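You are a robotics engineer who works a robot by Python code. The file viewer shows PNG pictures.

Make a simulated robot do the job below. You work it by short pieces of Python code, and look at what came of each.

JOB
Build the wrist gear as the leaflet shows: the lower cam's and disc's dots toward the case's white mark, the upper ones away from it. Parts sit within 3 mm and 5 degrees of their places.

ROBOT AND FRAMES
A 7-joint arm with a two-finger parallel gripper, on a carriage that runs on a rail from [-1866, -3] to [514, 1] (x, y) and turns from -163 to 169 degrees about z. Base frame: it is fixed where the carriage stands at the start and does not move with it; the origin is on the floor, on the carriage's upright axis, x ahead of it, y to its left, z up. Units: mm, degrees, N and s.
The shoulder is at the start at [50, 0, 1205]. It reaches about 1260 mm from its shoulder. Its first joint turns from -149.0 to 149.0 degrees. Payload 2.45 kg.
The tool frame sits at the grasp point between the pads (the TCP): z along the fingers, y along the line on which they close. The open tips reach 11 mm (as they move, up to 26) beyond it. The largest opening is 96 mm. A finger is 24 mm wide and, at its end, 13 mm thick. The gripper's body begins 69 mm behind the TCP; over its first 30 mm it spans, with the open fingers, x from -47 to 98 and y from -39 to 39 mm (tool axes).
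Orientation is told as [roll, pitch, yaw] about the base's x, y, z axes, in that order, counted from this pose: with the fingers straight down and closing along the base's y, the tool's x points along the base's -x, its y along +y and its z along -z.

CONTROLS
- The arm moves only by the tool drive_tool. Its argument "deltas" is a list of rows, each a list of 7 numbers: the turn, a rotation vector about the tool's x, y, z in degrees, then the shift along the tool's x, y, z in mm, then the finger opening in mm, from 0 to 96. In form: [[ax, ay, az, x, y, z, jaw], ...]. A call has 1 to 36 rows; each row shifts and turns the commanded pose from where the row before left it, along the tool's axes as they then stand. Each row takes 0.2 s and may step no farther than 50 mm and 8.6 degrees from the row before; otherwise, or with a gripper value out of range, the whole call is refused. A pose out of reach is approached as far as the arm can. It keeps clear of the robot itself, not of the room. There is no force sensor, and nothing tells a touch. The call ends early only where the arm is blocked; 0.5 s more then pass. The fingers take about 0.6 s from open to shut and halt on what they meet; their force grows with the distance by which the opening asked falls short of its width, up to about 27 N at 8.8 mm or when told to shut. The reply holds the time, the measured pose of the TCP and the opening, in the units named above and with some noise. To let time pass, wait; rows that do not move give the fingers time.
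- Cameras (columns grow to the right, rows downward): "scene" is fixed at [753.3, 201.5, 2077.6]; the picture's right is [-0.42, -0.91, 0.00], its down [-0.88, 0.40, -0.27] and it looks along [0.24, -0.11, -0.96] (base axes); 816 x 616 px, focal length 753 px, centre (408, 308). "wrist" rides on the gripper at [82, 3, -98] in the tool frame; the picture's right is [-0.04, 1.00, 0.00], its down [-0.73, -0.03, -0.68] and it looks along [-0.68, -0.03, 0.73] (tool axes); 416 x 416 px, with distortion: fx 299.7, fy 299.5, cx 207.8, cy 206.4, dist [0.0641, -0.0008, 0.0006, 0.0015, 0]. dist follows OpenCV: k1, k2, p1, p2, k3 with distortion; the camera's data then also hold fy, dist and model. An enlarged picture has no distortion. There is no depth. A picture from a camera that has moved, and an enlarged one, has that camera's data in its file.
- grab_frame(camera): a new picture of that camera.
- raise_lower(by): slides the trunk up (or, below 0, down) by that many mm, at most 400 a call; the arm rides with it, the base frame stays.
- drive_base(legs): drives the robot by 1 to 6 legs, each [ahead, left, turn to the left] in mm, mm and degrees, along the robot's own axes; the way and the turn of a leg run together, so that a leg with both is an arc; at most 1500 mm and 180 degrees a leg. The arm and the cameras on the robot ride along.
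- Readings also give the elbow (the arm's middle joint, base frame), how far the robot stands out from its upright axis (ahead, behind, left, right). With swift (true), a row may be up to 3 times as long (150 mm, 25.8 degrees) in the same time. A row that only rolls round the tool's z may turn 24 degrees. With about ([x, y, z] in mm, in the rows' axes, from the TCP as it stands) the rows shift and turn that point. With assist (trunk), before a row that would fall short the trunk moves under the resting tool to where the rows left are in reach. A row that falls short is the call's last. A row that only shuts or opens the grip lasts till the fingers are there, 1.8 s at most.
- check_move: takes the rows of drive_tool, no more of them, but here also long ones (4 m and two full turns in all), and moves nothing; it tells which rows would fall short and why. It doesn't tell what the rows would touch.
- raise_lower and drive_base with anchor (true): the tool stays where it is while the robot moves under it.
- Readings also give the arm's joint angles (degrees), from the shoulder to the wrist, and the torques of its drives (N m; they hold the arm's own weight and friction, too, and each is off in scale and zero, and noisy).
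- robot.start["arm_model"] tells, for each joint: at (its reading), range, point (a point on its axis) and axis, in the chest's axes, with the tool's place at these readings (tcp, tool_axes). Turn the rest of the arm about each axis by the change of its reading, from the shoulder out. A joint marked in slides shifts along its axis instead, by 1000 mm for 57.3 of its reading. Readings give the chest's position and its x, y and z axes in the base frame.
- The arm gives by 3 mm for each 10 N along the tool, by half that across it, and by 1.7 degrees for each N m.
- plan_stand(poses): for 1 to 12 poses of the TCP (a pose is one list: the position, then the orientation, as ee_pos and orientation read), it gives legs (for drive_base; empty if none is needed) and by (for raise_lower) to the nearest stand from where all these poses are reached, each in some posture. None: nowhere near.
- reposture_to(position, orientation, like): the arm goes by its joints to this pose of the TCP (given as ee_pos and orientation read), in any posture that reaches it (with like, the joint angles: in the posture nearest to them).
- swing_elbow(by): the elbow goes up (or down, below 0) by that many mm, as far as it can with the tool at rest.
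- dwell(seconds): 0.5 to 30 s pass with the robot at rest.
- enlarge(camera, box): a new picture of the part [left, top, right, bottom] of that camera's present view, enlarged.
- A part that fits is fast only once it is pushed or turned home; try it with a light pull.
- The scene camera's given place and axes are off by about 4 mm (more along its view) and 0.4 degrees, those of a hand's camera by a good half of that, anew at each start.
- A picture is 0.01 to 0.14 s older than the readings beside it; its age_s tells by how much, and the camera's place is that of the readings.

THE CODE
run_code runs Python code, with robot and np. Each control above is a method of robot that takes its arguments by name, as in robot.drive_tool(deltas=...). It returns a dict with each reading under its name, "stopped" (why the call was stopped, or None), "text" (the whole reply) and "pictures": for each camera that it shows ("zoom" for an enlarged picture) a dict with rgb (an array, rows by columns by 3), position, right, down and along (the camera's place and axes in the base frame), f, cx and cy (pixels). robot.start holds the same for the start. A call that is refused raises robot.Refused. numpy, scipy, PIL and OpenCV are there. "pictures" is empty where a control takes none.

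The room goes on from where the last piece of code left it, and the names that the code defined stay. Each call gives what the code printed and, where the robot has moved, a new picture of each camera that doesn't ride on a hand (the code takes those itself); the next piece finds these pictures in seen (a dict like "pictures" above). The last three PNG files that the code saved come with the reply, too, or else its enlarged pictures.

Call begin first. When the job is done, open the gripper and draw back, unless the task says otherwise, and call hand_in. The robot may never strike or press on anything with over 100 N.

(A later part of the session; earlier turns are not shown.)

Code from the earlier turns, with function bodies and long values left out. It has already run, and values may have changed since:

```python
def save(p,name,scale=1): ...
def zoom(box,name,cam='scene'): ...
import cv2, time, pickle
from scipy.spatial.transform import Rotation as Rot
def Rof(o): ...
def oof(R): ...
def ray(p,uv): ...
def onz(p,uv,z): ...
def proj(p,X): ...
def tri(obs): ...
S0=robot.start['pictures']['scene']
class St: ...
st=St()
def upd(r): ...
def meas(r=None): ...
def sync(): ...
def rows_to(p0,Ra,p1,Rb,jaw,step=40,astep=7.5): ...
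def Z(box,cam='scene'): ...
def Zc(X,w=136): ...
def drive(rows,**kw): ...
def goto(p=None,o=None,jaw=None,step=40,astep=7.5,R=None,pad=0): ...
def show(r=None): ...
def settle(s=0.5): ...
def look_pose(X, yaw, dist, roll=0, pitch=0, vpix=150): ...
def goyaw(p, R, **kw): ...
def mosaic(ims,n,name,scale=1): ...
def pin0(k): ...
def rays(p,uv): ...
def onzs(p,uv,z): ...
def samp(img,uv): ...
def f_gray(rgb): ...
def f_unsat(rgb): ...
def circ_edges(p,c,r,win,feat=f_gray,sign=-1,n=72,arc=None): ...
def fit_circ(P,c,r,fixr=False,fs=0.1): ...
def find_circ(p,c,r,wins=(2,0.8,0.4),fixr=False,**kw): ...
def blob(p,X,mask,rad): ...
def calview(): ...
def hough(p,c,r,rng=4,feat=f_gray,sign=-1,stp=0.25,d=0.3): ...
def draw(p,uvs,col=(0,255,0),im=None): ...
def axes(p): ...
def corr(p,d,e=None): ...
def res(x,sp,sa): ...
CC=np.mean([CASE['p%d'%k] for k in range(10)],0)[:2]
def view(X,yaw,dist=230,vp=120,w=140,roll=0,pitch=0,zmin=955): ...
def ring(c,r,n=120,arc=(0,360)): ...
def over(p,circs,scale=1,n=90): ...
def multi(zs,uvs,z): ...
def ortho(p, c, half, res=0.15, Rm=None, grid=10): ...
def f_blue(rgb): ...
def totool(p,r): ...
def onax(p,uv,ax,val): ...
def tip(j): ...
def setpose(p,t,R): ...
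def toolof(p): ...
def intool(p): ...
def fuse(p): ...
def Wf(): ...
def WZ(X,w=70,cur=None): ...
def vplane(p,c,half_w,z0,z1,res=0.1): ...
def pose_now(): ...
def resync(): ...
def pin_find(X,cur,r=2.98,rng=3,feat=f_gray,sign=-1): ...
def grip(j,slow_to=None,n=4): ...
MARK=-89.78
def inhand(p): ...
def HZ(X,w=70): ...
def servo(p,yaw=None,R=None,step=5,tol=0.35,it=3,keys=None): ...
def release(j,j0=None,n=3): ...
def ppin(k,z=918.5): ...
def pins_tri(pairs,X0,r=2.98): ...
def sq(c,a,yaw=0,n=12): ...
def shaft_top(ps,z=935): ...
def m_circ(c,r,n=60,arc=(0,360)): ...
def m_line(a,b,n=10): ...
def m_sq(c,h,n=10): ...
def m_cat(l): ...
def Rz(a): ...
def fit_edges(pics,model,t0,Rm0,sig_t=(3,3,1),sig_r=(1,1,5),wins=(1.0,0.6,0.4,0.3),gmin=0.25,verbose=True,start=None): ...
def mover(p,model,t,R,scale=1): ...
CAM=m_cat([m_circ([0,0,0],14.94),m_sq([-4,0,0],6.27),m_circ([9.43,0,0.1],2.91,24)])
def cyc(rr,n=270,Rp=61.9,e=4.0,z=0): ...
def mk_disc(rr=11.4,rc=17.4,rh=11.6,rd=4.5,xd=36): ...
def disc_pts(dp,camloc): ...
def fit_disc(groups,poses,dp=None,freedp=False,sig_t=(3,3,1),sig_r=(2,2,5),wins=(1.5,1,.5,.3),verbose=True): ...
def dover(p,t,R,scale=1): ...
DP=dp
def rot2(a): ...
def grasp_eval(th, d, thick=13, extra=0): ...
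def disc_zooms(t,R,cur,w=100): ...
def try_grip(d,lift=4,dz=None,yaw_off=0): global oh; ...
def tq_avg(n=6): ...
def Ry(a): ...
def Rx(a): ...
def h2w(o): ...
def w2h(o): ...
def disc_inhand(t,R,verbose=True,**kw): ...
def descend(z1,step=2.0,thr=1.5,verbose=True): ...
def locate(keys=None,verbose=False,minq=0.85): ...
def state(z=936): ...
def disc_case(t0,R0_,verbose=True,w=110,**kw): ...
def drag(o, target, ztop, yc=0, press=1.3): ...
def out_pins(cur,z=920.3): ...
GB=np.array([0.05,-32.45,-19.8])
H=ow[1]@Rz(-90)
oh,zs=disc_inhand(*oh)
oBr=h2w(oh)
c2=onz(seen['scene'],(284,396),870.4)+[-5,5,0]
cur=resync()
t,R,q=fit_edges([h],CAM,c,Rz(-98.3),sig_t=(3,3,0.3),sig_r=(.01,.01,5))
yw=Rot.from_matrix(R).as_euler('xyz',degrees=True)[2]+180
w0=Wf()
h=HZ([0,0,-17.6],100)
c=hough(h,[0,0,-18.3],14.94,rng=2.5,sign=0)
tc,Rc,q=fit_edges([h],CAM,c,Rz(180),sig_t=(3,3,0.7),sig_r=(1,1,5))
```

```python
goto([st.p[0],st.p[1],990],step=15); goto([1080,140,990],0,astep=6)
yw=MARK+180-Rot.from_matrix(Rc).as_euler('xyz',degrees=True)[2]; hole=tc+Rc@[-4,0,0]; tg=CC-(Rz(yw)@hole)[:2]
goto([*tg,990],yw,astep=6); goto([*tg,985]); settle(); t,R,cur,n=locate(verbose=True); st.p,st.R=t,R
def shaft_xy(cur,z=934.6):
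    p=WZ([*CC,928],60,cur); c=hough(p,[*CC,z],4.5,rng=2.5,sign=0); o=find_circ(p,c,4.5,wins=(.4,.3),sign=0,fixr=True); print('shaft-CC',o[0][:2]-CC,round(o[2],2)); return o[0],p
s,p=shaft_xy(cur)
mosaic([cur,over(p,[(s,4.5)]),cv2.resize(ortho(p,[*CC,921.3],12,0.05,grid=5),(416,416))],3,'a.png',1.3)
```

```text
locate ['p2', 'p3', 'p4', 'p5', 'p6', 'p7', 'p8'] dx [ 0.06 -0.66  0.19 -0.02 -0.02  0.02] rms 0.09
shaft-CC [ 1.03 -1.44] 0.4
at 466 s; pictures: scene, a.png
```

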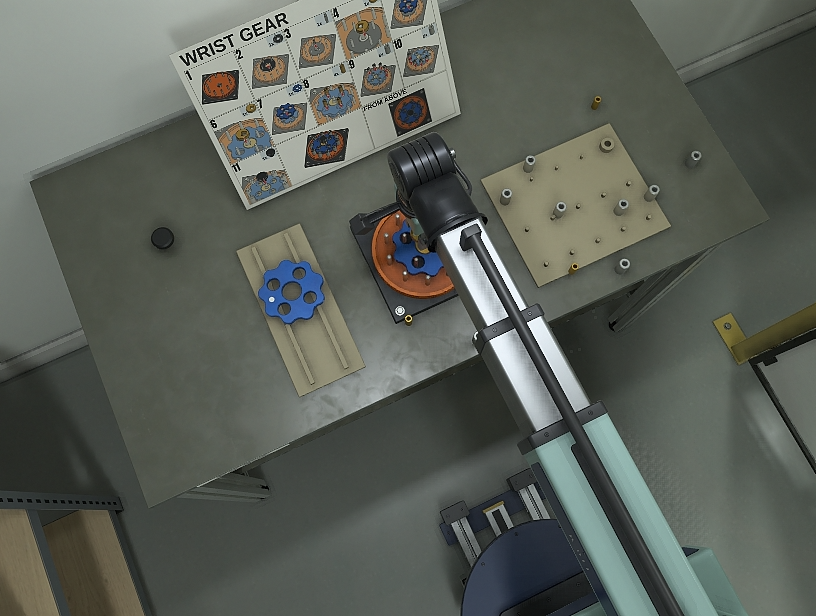

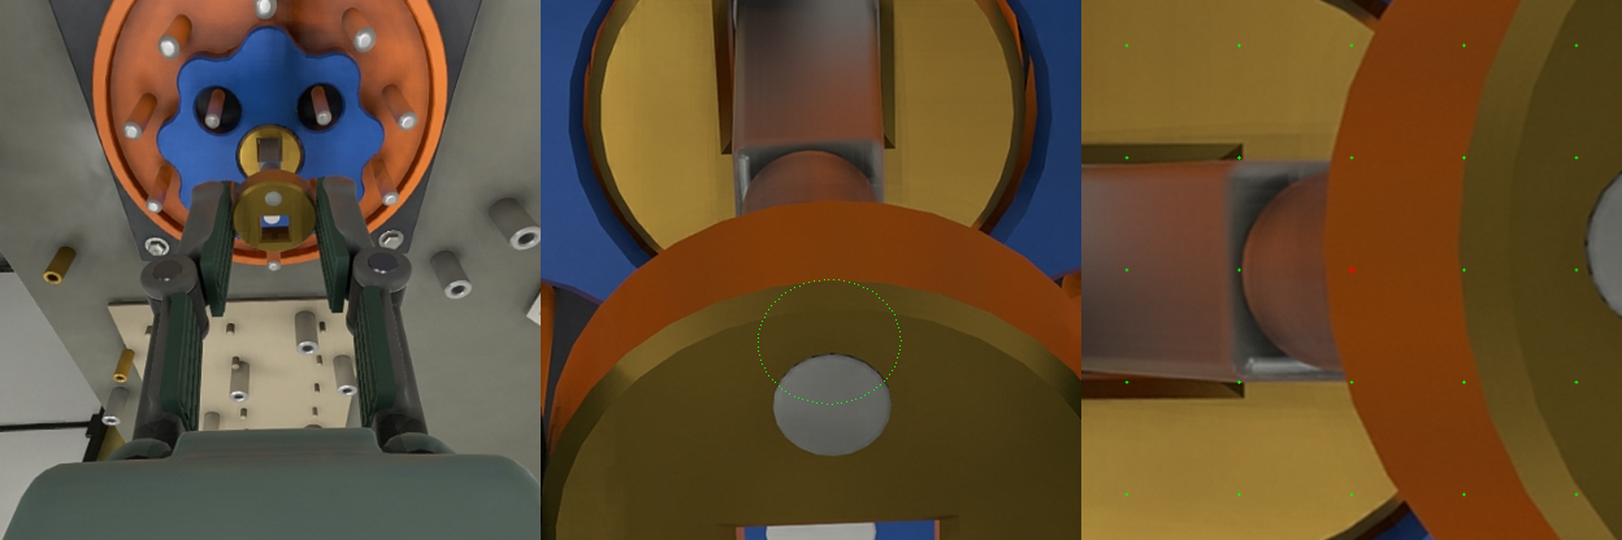

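```python
yw+=0.5; tg=CC+[0,0.4]-(Rz(yw)@hole)[:2]
cur=servo([*tg,968],yw,tol=0.45)
ok=descend(954); h1=HZ([3,0,-20],80)
if ok: ok=descend(944,1.5)
h2=HZ([3,0,-20],80)
if ok: ok=descend(934,2.5)
if ok: ok=descend(928,1,thr=1.2)
settle(); t,R,cur,n=locate(); print(t,t-st.p,n)
mosaic([h1,h2,cur],3,'a.png',1.2)
```

```text
err [ 0.22  0.53 -0.17] [0.27 0.29 0.24] 8
  err [-0.21 -0.24 -0.37] [-0.4   0.03 -0.26] 8
  err [-0.18 -0.32  0.47] [ 0.06 -0.17 -0.26] 8
free [(966.5, 20.9), (964.5, 20.96), (962.5, 21.01), (960.5, 21.11), (958.5, 21.02), (956.5, 21.02), (954.5, 20.95), (954.0, 20.89)]
free [(952.5, 20.94), (951.0, 20.89), (949.5, 21.01), (948.0, 21.02), (946.5, 21.09), (945.0, 20.99), (944.0, 21.06)]
free [(941.5, 20.88), (939.0, 21.13), (936.5, 21.36), (934.0, 21.01)]
contact [(933.0, 20.91), (932.0, 20.98), (931.0, 20.96), (930.0, 19.19)] 19.32
[1133.47    7.98  930.8 ] [0.13 0.69 0.8 ] 5
at 482 s; pictures: scene, a.png
```

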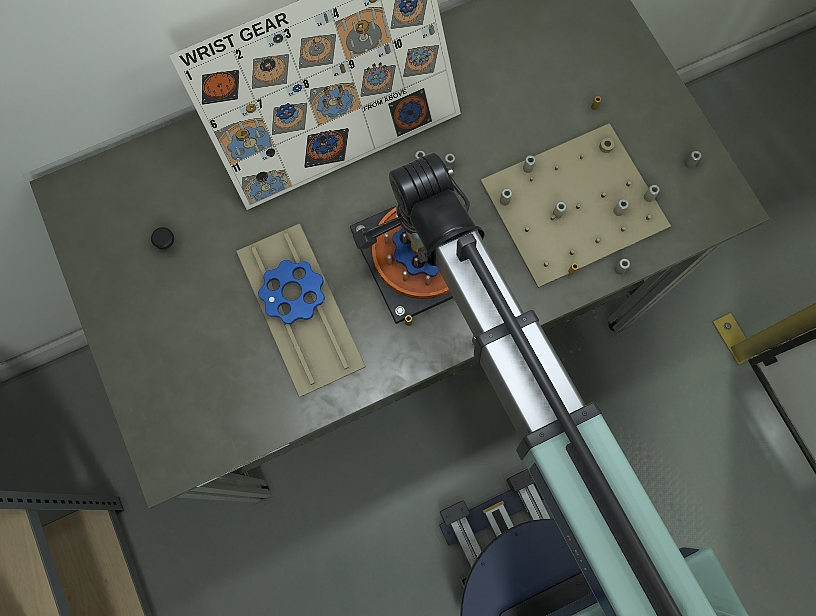

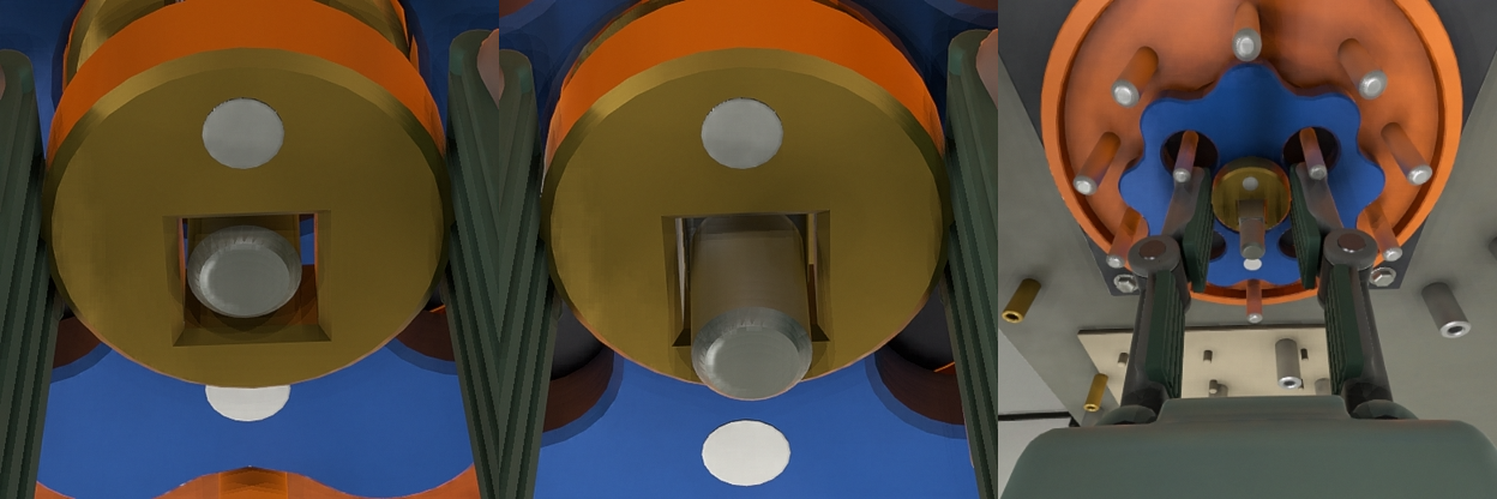

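```python
goto(st.p+[0,0,0.8]); release(40,28,n=3); goto([st.p[0],st.p[1],972],step=8); goto(jaw=80); settle()
t,R,cur,n=locate(verbose=True); st.p,st.R=t,R; a=WZ([CC[0],CC[1]+4,912],70,cur); s,p1=shaft_xy(cur)
goto([*CC,972],0); settle(); t,R,cur,n=locate(verbose=True); st.p,st.R=t,R; b=WZ([CC[0],CC[1]+4,912],70,cur); s,p2=shaft_xy(cur)
c=hough(a,[CC[0],CC[1]+4,911.4],14.94,rng=2,sign=0)
t,R,q=fit_edges([a,b],CAM,c,Rz(MARK+180),sig_t=(3,3,3)); print(t[:2]-CC); cam2=(t,R)
mosaic([mover(a,CAM,t,R),mover(b,CAM,t,R)],2,'a.png',1.5)
```

```text
locate ['p0', 'p3', 'p4', 'p5', 'p6', 'p7'] dx [ 0.12  0.53  0.33 -0.02 -0.02  0.03] rms 0.1
shaft-CC [0.06 0.58] 1.0
locate ['p0', 'p2', 'p3', 'p5', 'p6', 'p8', 'p9', 'dot', 'dot2'] dx [ 0.24  0.24  0.18  0.03 -0.01  0.04] rms 0.14
shaft-CC [-0.08  0.43] 0.99
fit [1133.34    6.49  911.38] [-0.01 -0.09 90.78] inliers/pt 1.56 med 0.043
[-0.08  4.61]
at 491 s; pictures: scene, a.png
```

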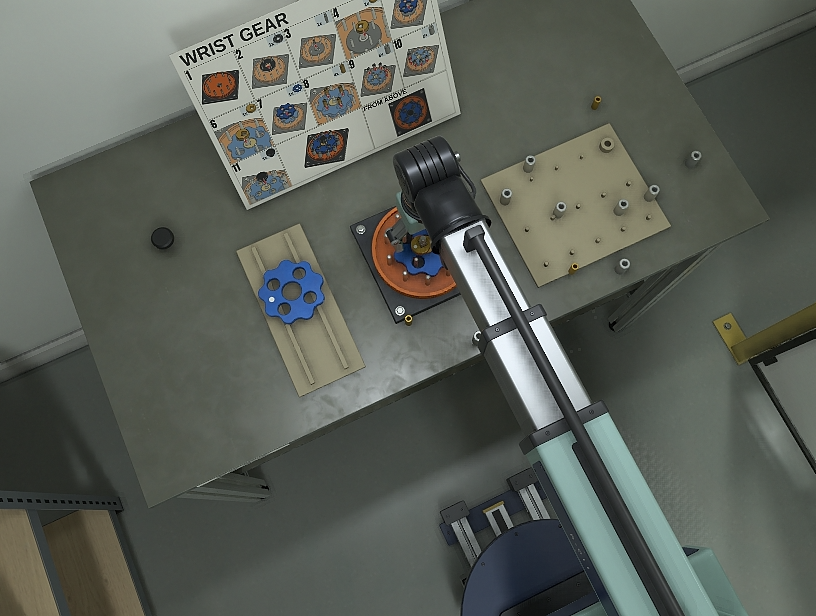

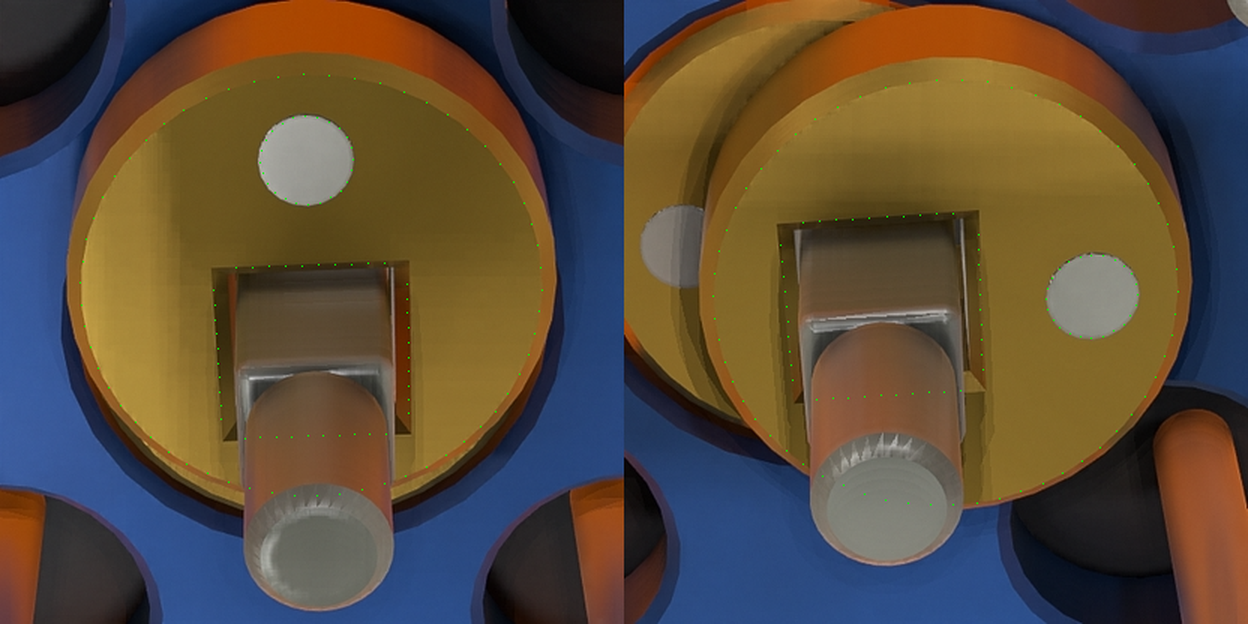

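```python
goto([CC[0],CC[1],990]); p=np.array([1160,263.5,903.]); goto(p+[0,0,80],0,jaw=50); goto(p+[0,0,16],step=10); settle()
oh,zs=disc_inhand(GB-[0,0,16],Rz(90)); ow=h2w(oh); yw=Rot.from_matrix(ow[1]).as_euler('xyz',degrees=True)[2]-90
GB=np.array([0.1,-32.5,-20.0]); p=ow[0]-Rz(yw)@GB; goto(p+[0,0,8],yw,step=4); descend(p[2],2,thr=1.2); oh,zs=disc_inhand(*w2h(ow))
print(grip(28,40)); goto(st.p+[0,0,8],step=2); settle(); oh,zs=disc_inhand(*oh)
mosaic([Wf()],1,'a.png',1.5)
```

```text
disc [ -0.14 -31.67 -34.56] [ 0.04  0.06 89.91]
  n 430 med 0.052 
free [(910.4, 23.15), (908.4, 23.24), (906.4, 23.04), (904.4, 23.16)]
disc [ -0.15 -31.71 -21.2 ] [ 0.01  0.04 89.93]
  n 391 med 0.052 
41.1
disc [  0.26 -32.54 -21.35] [-0.01  0.12 90.09]
  n 407 med 0.051
at 503 s; pictures: scene, a.png
```

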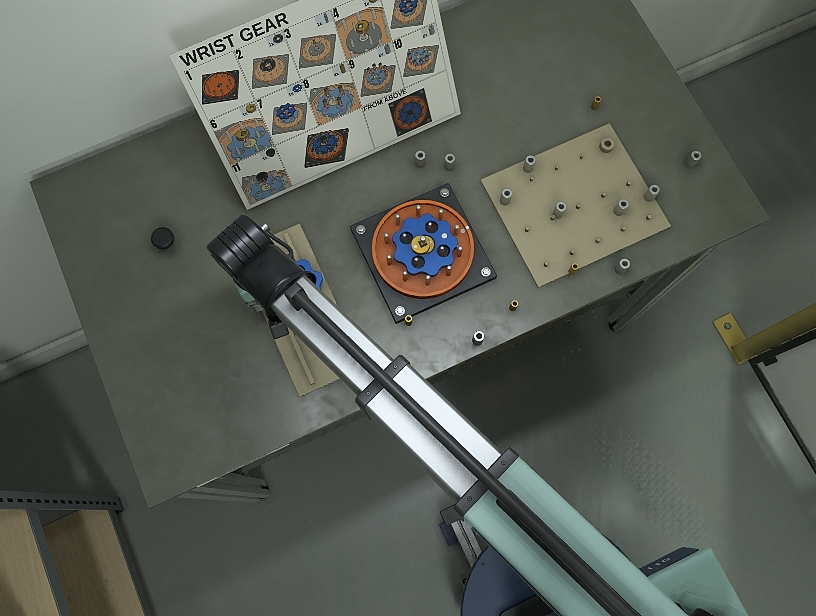

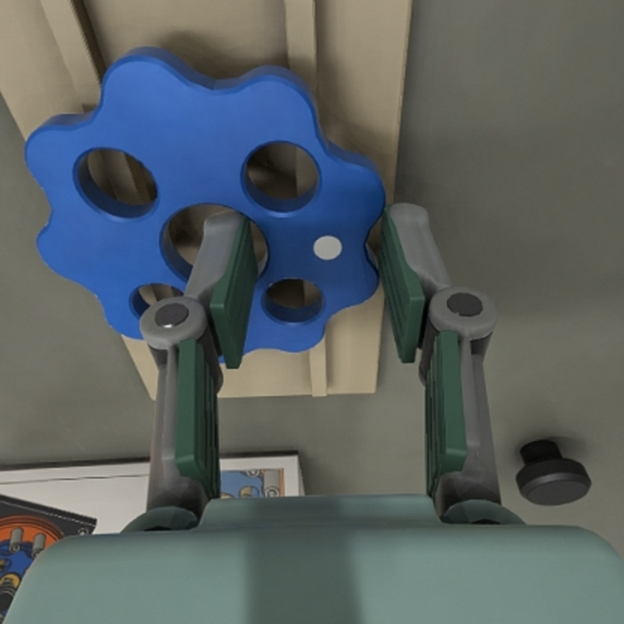

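```python
z0=oh[0][2]; settle(3.0); oh,zs=disc_inhand(*oh); assert abs(oh[0][2]-z0)<0.25
goto([st.p[0],st.p[1],988],step=8)
yw=MARK+180-Rot.from_matrix(oh[1]).as_euler('xyz',degrees=True)[2]
Dt=np.array([CC[0]-0.05,CC[1]+6.1]); tg=Dt-(Rz(yw)@oh[0])[:2]; print(yw,tg)
goto([tg[0],tg[1]+1.5,988],yw,step=15); goto([tg[0],tg[1]+1.5,972],step=4); settle(); t,R,cur,n=locate(verbose=True); print(t-st.p)
if n>=2: st.p,st.R=t.copy(),R
goto([tg[0],tg[1]+1.5,969],yw); settle(); t,R,cur,n=locate(verbose=True); print(t-st.p,oof(R))
mosaic([cur],1,'a.png',1.5)
```

```text
disc [  0.25 -32.54 -21.35] [-0.01  0.1  90.09]
  n 403 med 0.052 
0.13264642439534668 [1133.04   40.53]
locate ['p6', 'p7', 'p8', 'p9', 'dot'] dx [ 0.34 -0.03 -0.34 -0.03 -0.02 -0.01] rms 0.13
[-0.7  -0.16  0.48]
locate ['p0', 'p6', 'p8', 'p9', 'dot'] dx [-0.29 -0.22  0.07 -0.07 -0.04 -0.04] rms 0.08
[ 0.73  0.35 -0.11] [0.09 0.03 0.22]
at 514 s; pictures: scene, a.png
```

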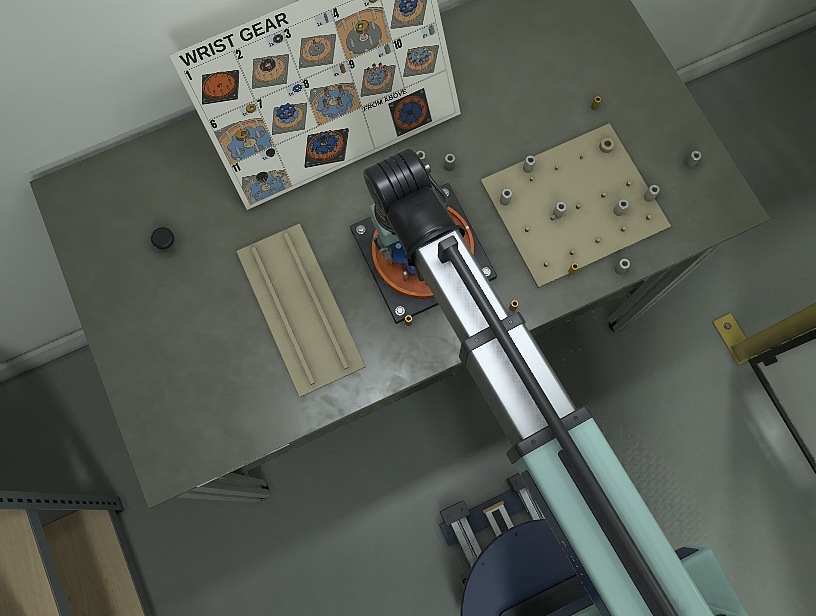

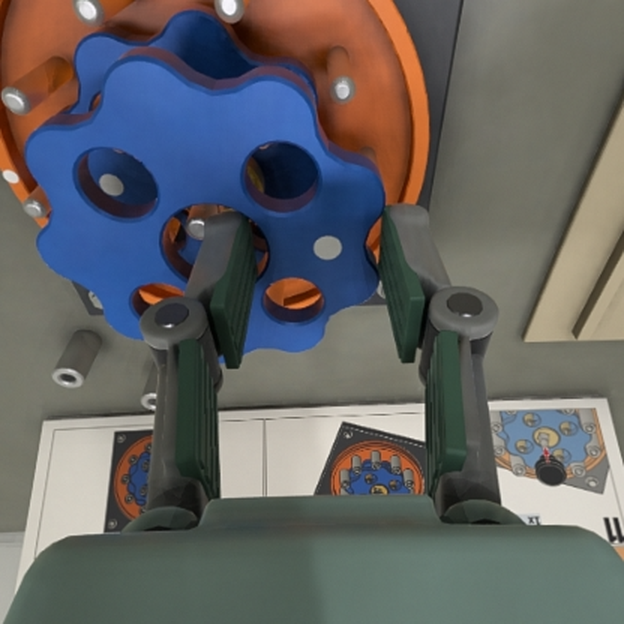

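```python
st.p=st.p+0.5*(t-st.p); goto([tg[0],tg[1]+1.4,967]); ok=descend(956,1.5,thr=1.2); t,R,cur,p=state(935.6)
if ok:
    st.p=t.copy(); goto([tg[0],tg[1],955]); t,R,cur,p=state(935.6)
    st.p=st.p+0.6*(t-st.p); goto([tg[0],tg[1],954]); ok=descend(946,1.0,thr=1.0); t,R,cur,p=state(935.6); print(st.p)
mosaic([cur,p],2,'a.png',1.5)
```

```text
free [(965.5, 21.83), (964.0, 21.87), (962.5, 21.65), (961.0, 21.68), (959.5, 21.67), (958.0, 21.88), (956.5, 21.56), (956.0, 21.64)]
locate ['p6', 'p7', 'p8', 'dot2'] dx [-0.41 -0.35 -0.06 -0.08  0.01 -0.07] rms 0.09
tool [1133.65   41.82  956.04] disc-CC [  0.6    7.43 934.64] [ 0.01  0.   90.31] shaft-CC [-0.08  0.53] 0.82
locate ['p6', 'p7', 'p8'] dx [-0.61  0.48 -0.18 -0.02  0.01 -0.01] rms 0.05
tool [1132.87   39.85  955.35] disc-CC [ -0.16   5.47 933.93] [-0.01 -0.02 90.31] shaft-CC [-0.1   0.53] 0.61
free [(953.0, 21.72), (952.0, 21.59), (951.0, 21.52), (950.0, 21.83), (949.0, 21.59), (948.0, 21.83), (947.0, 21.64), (946.0, 21.66)]
locate ['p3', 'p4', 'p6', 'p7', 'p8', 'dot2'] dx [ 0.01 -0.29  0.48 -0.06  0.01 -0.04] rms 0.18
tool [1132.77   40.41  945.49] disc-CC [ -0.27   6.02 924.09] [ 0.    0.01 90.31] shaft-CC [-0.09  0.55] 0.76
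[1133.04   40.53  946.  ]
at 525 s; pictures: scene, a.png
```

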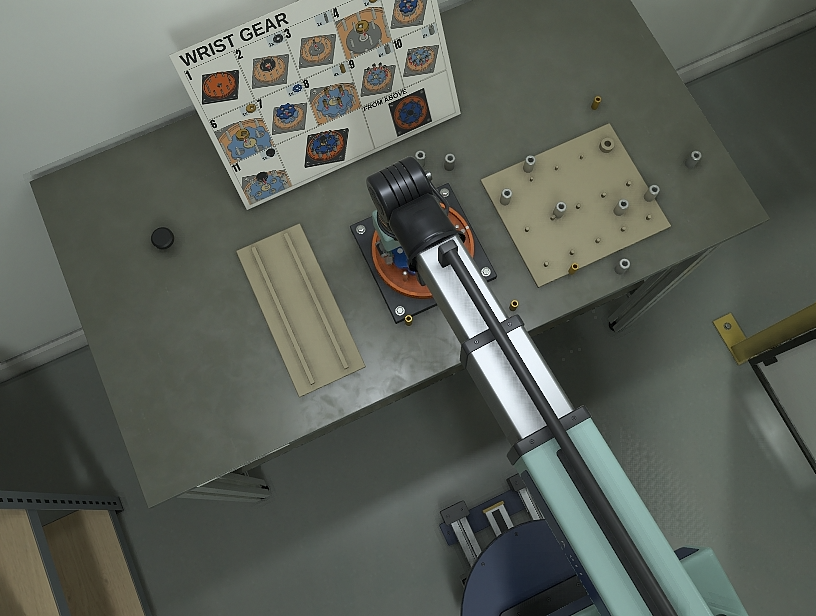

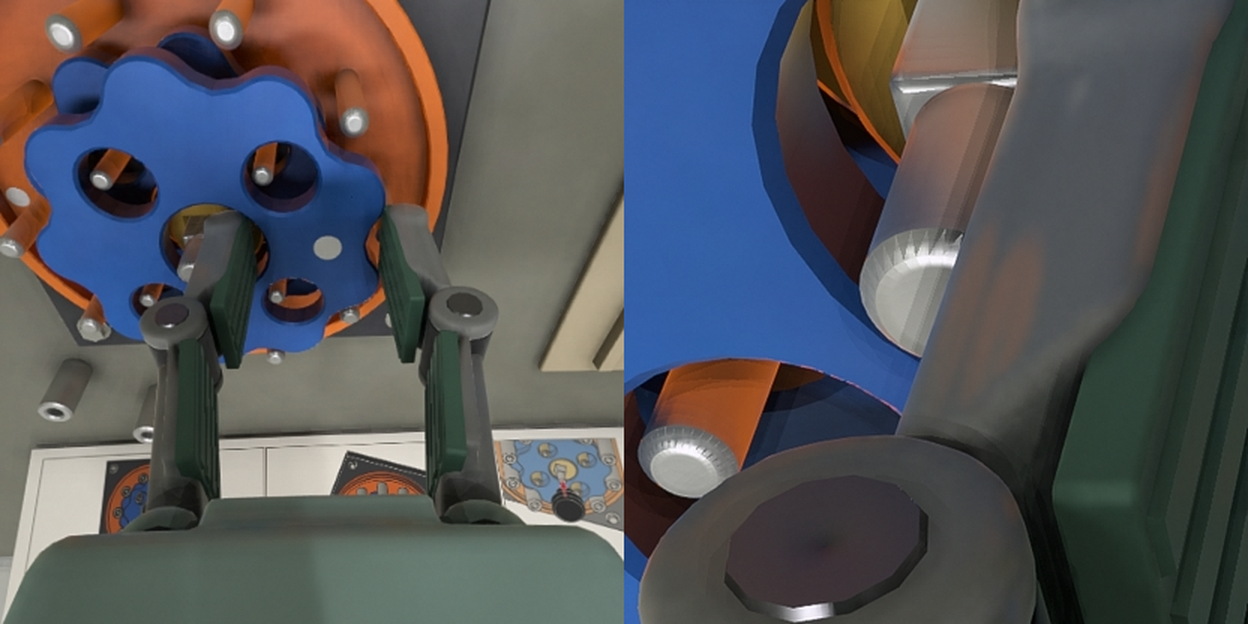

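```python
goto(st.p+[0.1,-0.8,0]); t,R,cur,p=state(935.6); print(st.last['joint torques'])
goto(jaw=42.8,pad=4); settle(1.0); print(st.last['opening'],st.last['joint torques'])
t,R,cur,n=locate(verbose=True); st.p=t.copy()
goto(st.p+[0,1.2,0.5]); goto(st.p+[0,0,25],step=6); goto([CC[0]-10,CC[1],980],0,jaw=96); settle()
oB2,zs,cur=disc_case([CC[0],CC[1]+4.6,911.4],Rz(MARK+180),wins=(1,.6,.3))
mosaic([cur]+[dover(p,*oB2) for p in zs],3,'a.png',1.2)
```

```text
locate ['p3', 'p4', 'p6', 'p7', 'p8', 'dot2'] dx [-0.51  0.19 -0.63 -0.07 -0.03 -0.06] rms 0.15
tool [1132.45   39.51  945.9 ] disc-CC [ -0.59   5.13 924.49] [ 0.01 -0.01 90.32] shaft-CC [-0.14  0.09] 0.68
[2.49, 22.18, -4.92, 1.37, 0.37, -0.56, 0.3]
42.4 [2.46, 21.06, -5.25, 1.45, 0.44, -0.58, 0.28]
locate ['p1', 'p3', 'p4', 'p6', 'p7', 'p8', 'dot2'] dx [-0.19  0.38 -0.31  0.01 -0.    0.02] rms 0.11
locate ['p0', 'p2', 'p3', 'p4', 'p5', 'p6', 'p7', 'p8', 'p9', 'dot', 'dot2'] dx [-0.04  0.11 -0.    0.04  0.01  0.03] rms 0.13
disc-CC [  0.     3.06 911.09] normal tilt x,y deg [-0.73  0.42] yaw-MARK -0.35
at 532 s; pictures: scene, a.png
```

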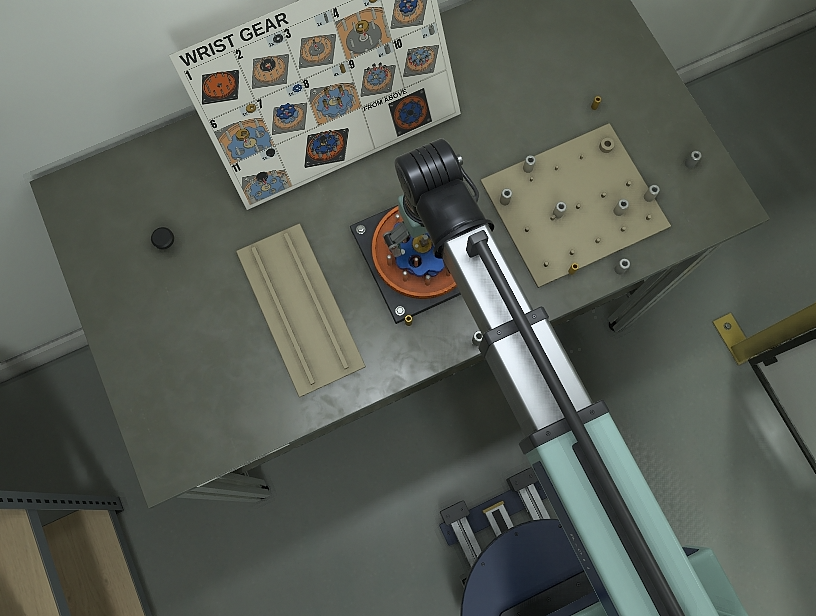

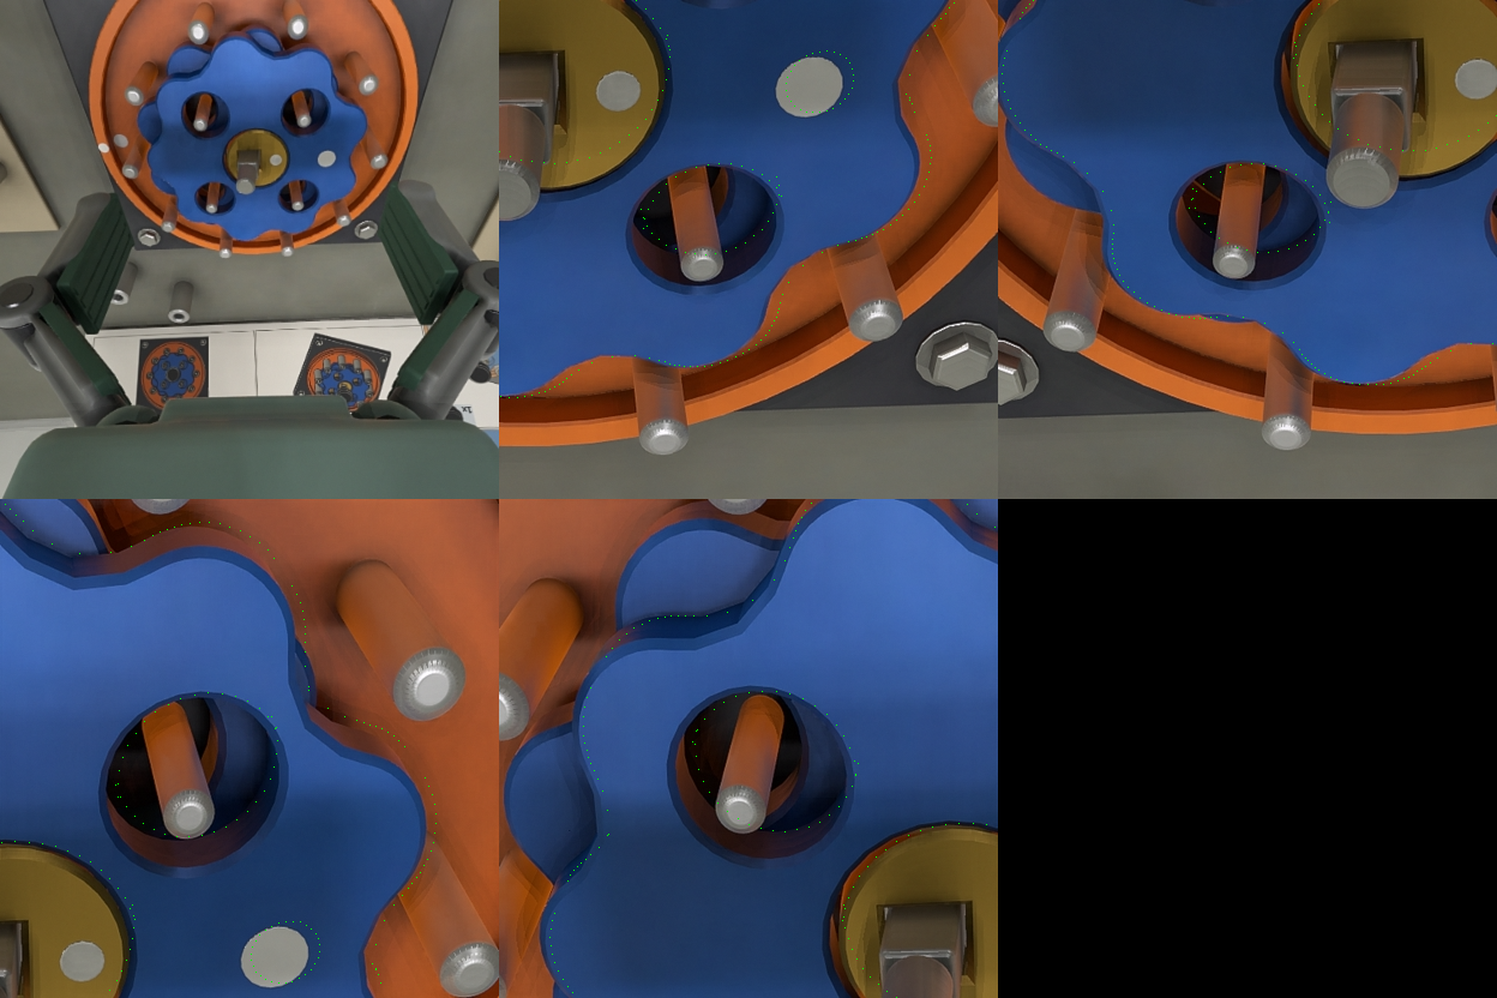

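```python
def flat_fit(zs,y0,z,yaw,wins=(1.5,1,.6,.3)):
    (o,),_=fit_disc([zs],[(np.array([CC[0],CC[1]+y0,z]),Rz(yaw))],sig_t=(30,30,0.01),sig_r=(.01,.01,30),wins=wins,verbose=False)
    print('disc-CC',o[0]-[*CC,0],'yaw-MARK',round((np.degrees(np.arctan2(o[1][1,0],o[1][0,0]))-MARK+90)%180-90,2)); return o
for y0 in (1.5,2.5): oB2=flat_fit(zs,y0,911.3,MARK+180)
a=WZ([CC[0],CC[1]+3,912],70,cur); c=hough(a,[CC[0],CC[1]+3,911.4],14.94,rng=2,sign=0); t,R,q=fit_edges([a],CAM,c,Rz(MARK+180),sig_t=(3,3,0.01),sig_r=(.01,.01,5)); print(t[:2]-CC); s,p=shaft_xy(cur); out_pins(cur)
lo=disc_pts(DP,Rz(MARK).T@(cur['position']-[*CC,901.3]))[0][:270]@Rz(MARK).T+[CC[0],CC[1]-4,901.3]
mosaic([over(p,[disc_pts(DP,oB2[1].T@(p['position']-oB2[0]))[0]@oB2[1].T+oB2[0],lo],1.6) for p in zs]+[mover(a,CAM,t,R,1.6),over(p,[(s,4.5)],1.6)],3,'a.png')
```

```text
disc-CC [  0.13   1.55 911.3 ] yaw-MARK -0.76
disc-CC [  0.13   1.56 911.3 ] yaw-MARK -0.76
fit [1133.52    4.14  911.4 ] [-0.    0.   89.89] inliers/pt 0.78 med 0.027
[0.1  2.26]
shaft-CC [ 0.65 -2.71] 0.82
  pin 0 [-0.59 -0.03] 1.0
  pin 1 [-0.25 -0.06] 1.0
  pin 2 [-0.2   0.32] 1.0
  pin 3 [-0.54  0.33] 1.0
plate [-0.4   0.14] -0.4325867399789143
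at 532 s; pictures: a.png
```

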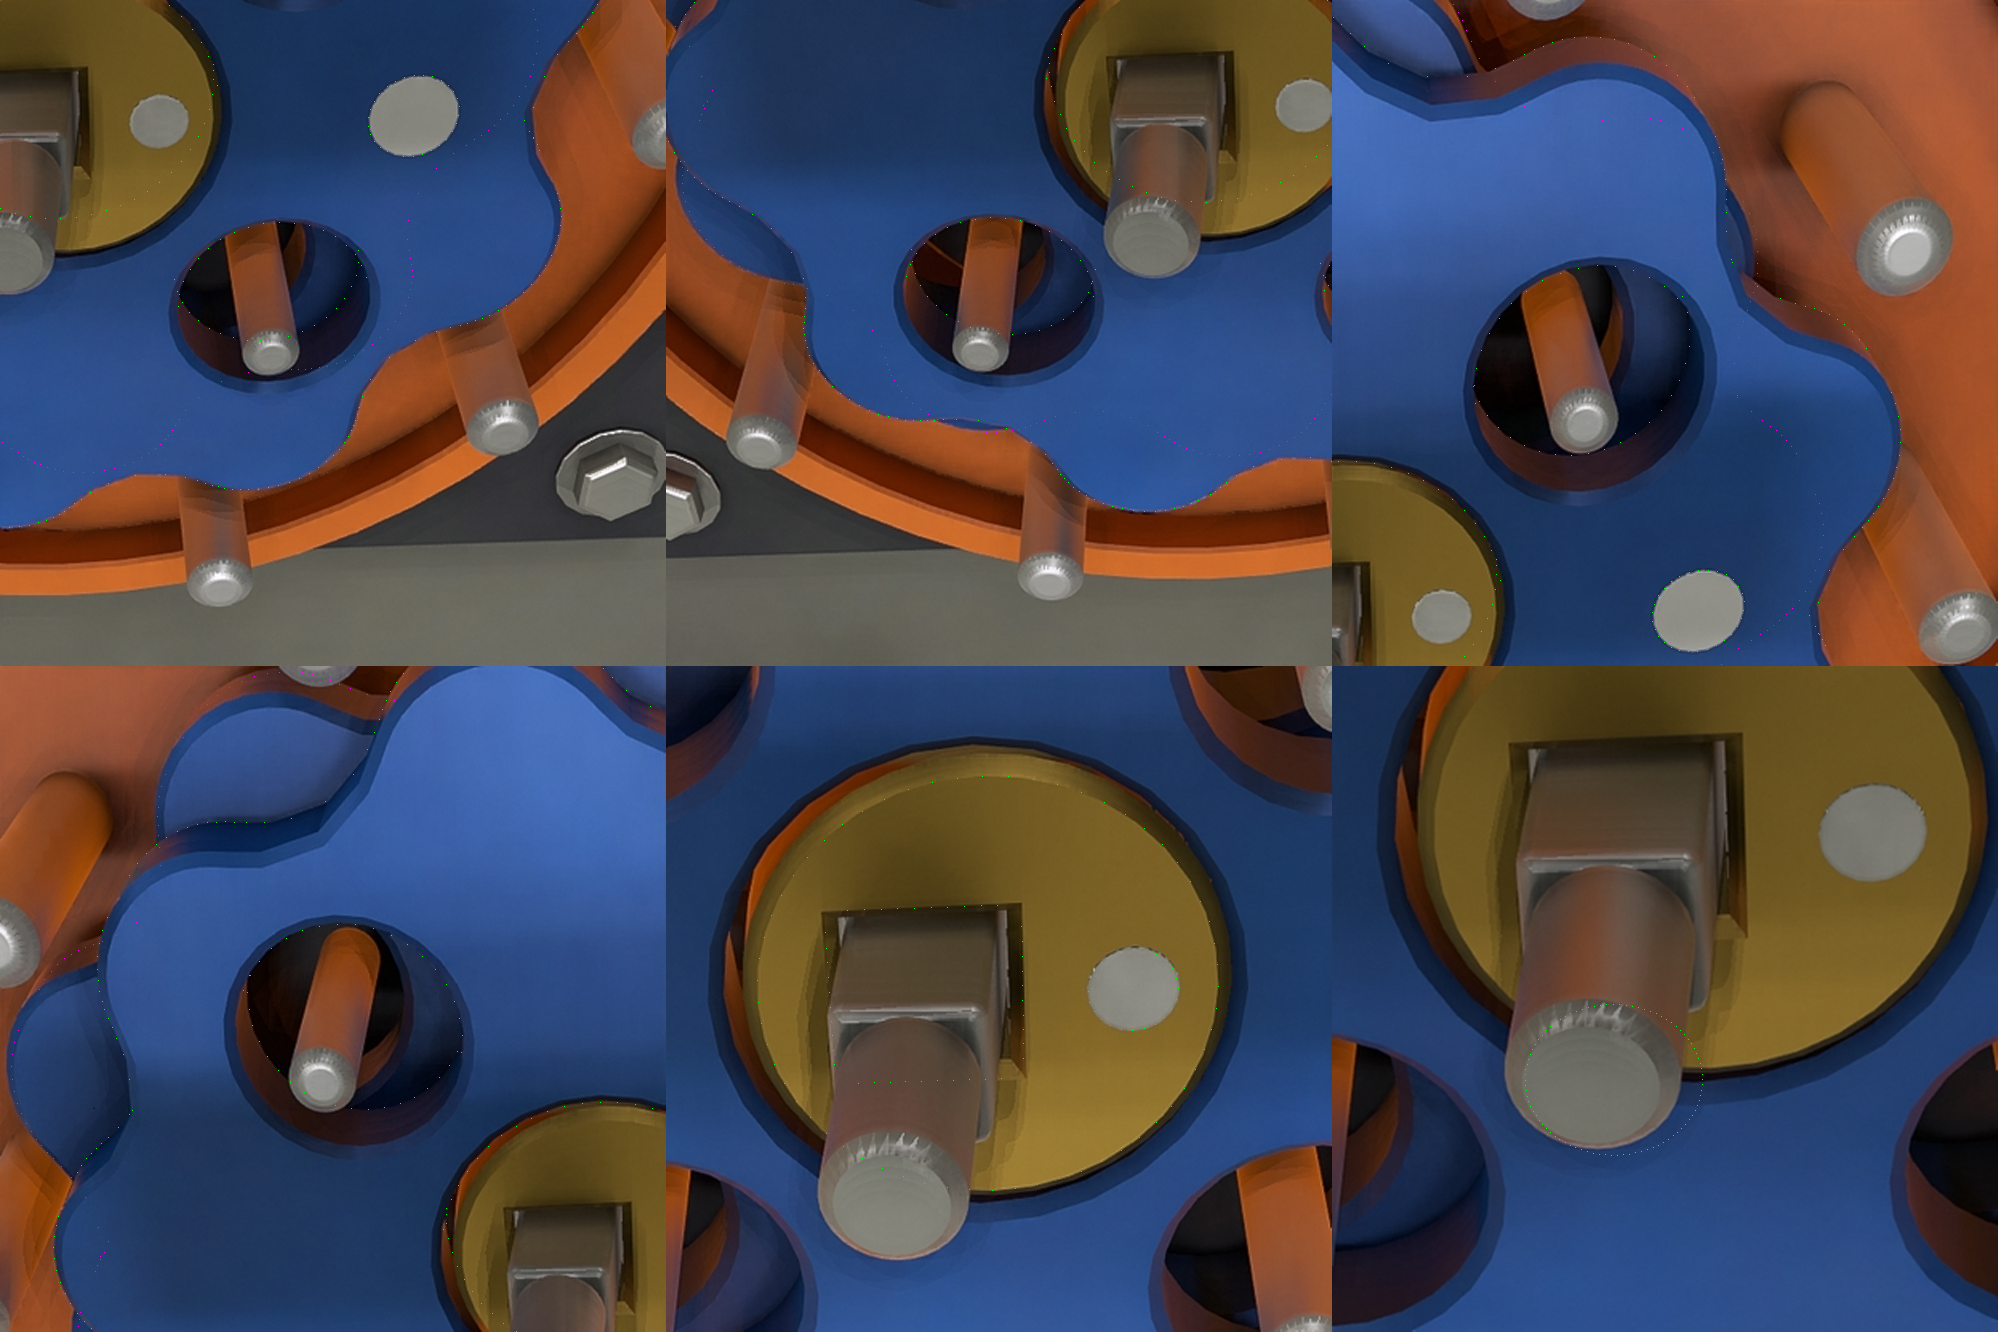

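```python
goto([CC[0],CC[1],975],MARK+90,jaw=28); cur=servo([CC[0],CC[1]+0.15,955],MARK+90,tol=0.4); ok=descend(939.5,3,thr=1.2)
print(grip(0,12,n=4)); t,R,cur,n=locate(); print(t-[*CC,0],st.last['joint torques'])
goto(st.p+[0,0.6-(t[1]-CC[1]),0]); settle(); t,R,cur,n=locate(); print(t-[*CC,0],st.last['joint torques'])
release(26,8,n=4); goto(st.p+[0,0,30],step=8); goto([CC[0]-10,CC[1],980],0,jaw=96); settle()
def survey(y0=3.3,show_=True):
    global oB2
    t,R,cur,n=locate(verbose=True); st.p,st.R=t,R
    zs=[WZ([CC[0]+a,CC[1]+4+b,911],110,cur) for a,b in((27,27),(27,-27),(-28,27),(-28,-27))]
    oB2=flat_fit(zs,y0,911.3,MARK+180)
    a=WZ([CC[0],CC[1]+3,912],70,cur); c=hough(a,[CC[0],CC[1]+3.5,911.4],14.94,rng=2,sign=0); t,R,q=fit_edges([a],CAM,c,Rz(MARK+180),sig_t=(3,3,0.01),sig_r=(.01,.01,5),verbose=False)
    print('cam',t[:2]-CC,round(Rot.from_matrix(R).as_euler('xyz',degrees=True)[2]-MARK-180,2),round(q,2)); s,p=shaft_xy(cur)
    lo=disc_pts(DP,Rz(MARK).T@(cur['position']-[*CC,901.3]))[0][:270]@Rz(MARK).T+[CC[0],CC[1]-4,901.3]
    if show_: mosaic([over(p,[disc_pts(DP,oB2[1].T@(p['position']-oB2[0]))[0]@oB2[1].T+oB2[0],lo],1.3) for p in zs]+[mover(a,CAM,t,R,1.3),over(p,[(s,4.5)],1.3)],3,'a.png')
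    return cur,zs
cur,zs=survey()
```

```text
err [0.23 0.21 0.08] [-0.23 -0.12 -0.39] 9
  err [0.22 0.2  0.06] [-0.22 -0.11  0.12] 10
free [(952.1, 20.54), (949.1, 20.74), (946.1, 20.62), (943.1, 20.55), (940.1, 20.7), (939.5, 21.26)]
9.9
[  0.     0.1  939.25] [2.44, 21.16, -5.67, 1.48, 0.44, -0.56, 0.3]
[  0.32   0.65 939.25] [1.6, 21.05, -4.57, 1.79, 0.66, -0.42, 0.3]
locate ['p0', 'p2', 'p3', 'p5', 'p6', 'p7', 'p8', 'p9', 'dot', 'dot2'] dx [-0.41 -0.22 -0.48 -0.   -0.03 -0.03] rms 0.13
disc-CC [  0.19   3.42 911.3 ] yaw-MARK -0.69
cam [0.16 4.1 ] -0.21 0.76
shaft-CC [0.08 0.29] 0.99
at 548 s; pictures: scene, a.png
```

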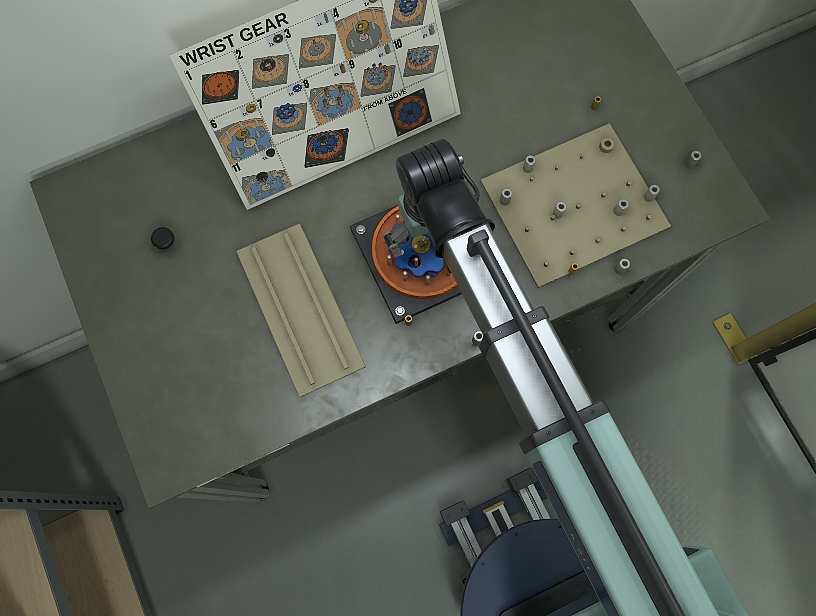

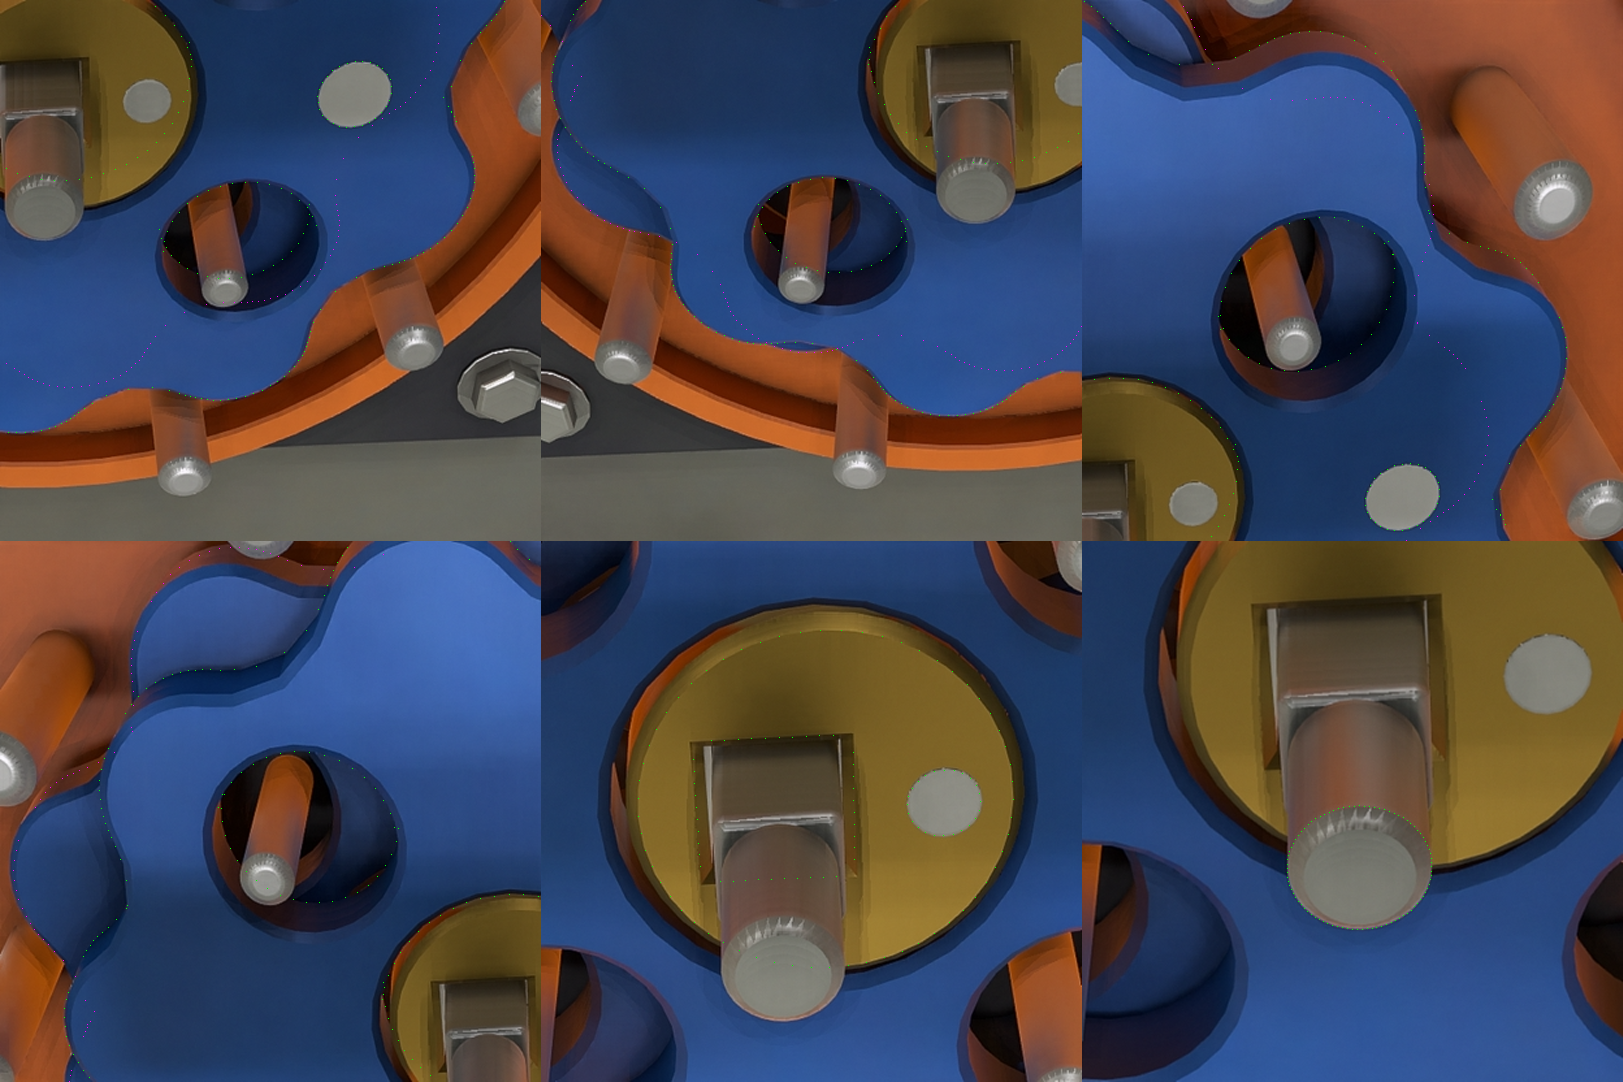

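```python
def drag2(dx,dy,dyaw,ztop,press=1.0):
    zc=ztop+tip(st.jaw); goto([CC[0],CC[1]+2,zc+10],-90,step=6); goto([CC[0],CC[1]+2,zc+3],step=3); ok=descend(zc-3,0.7,thr=press,verbose=False); print('contact' if not ok else 'none',st.p[2]-zc)
    goto(st.p+[dx,dy,0],oof(st.R)[2]+dyaw,step=0.7,astep=0.4); settle(); goto(st.p+[0,0,8],step=3)
goto([CC[0],CC[1]+2,975],-90,jaw=46); drag2(-0.3,1.3,1.1,911.3)
goto(st.p+[0,0,30],step=10); goto([CC[0]-10,CC[1],980],0,jaw=96); settle(); cur,zs=survey(3.8)
```

```text
contact -0.5000000000002274
locate ['p0', 'p2', 'p3', 'p5', 'p6', 'p7', 'p8', 'p9', 'dot', 'dot2'] dx [-0.01  0.44 -0.53  0.1  -0.08 -0.07] rms 0.13
disc-CC [  0.28   3.66 911.3 ] yaw-MARK -0.58
cam [0.15 4.09] -0.31 0.73
shaft-CC [0.08 0.29] 0.97
at 562 s; pictures: scene, a.png
```

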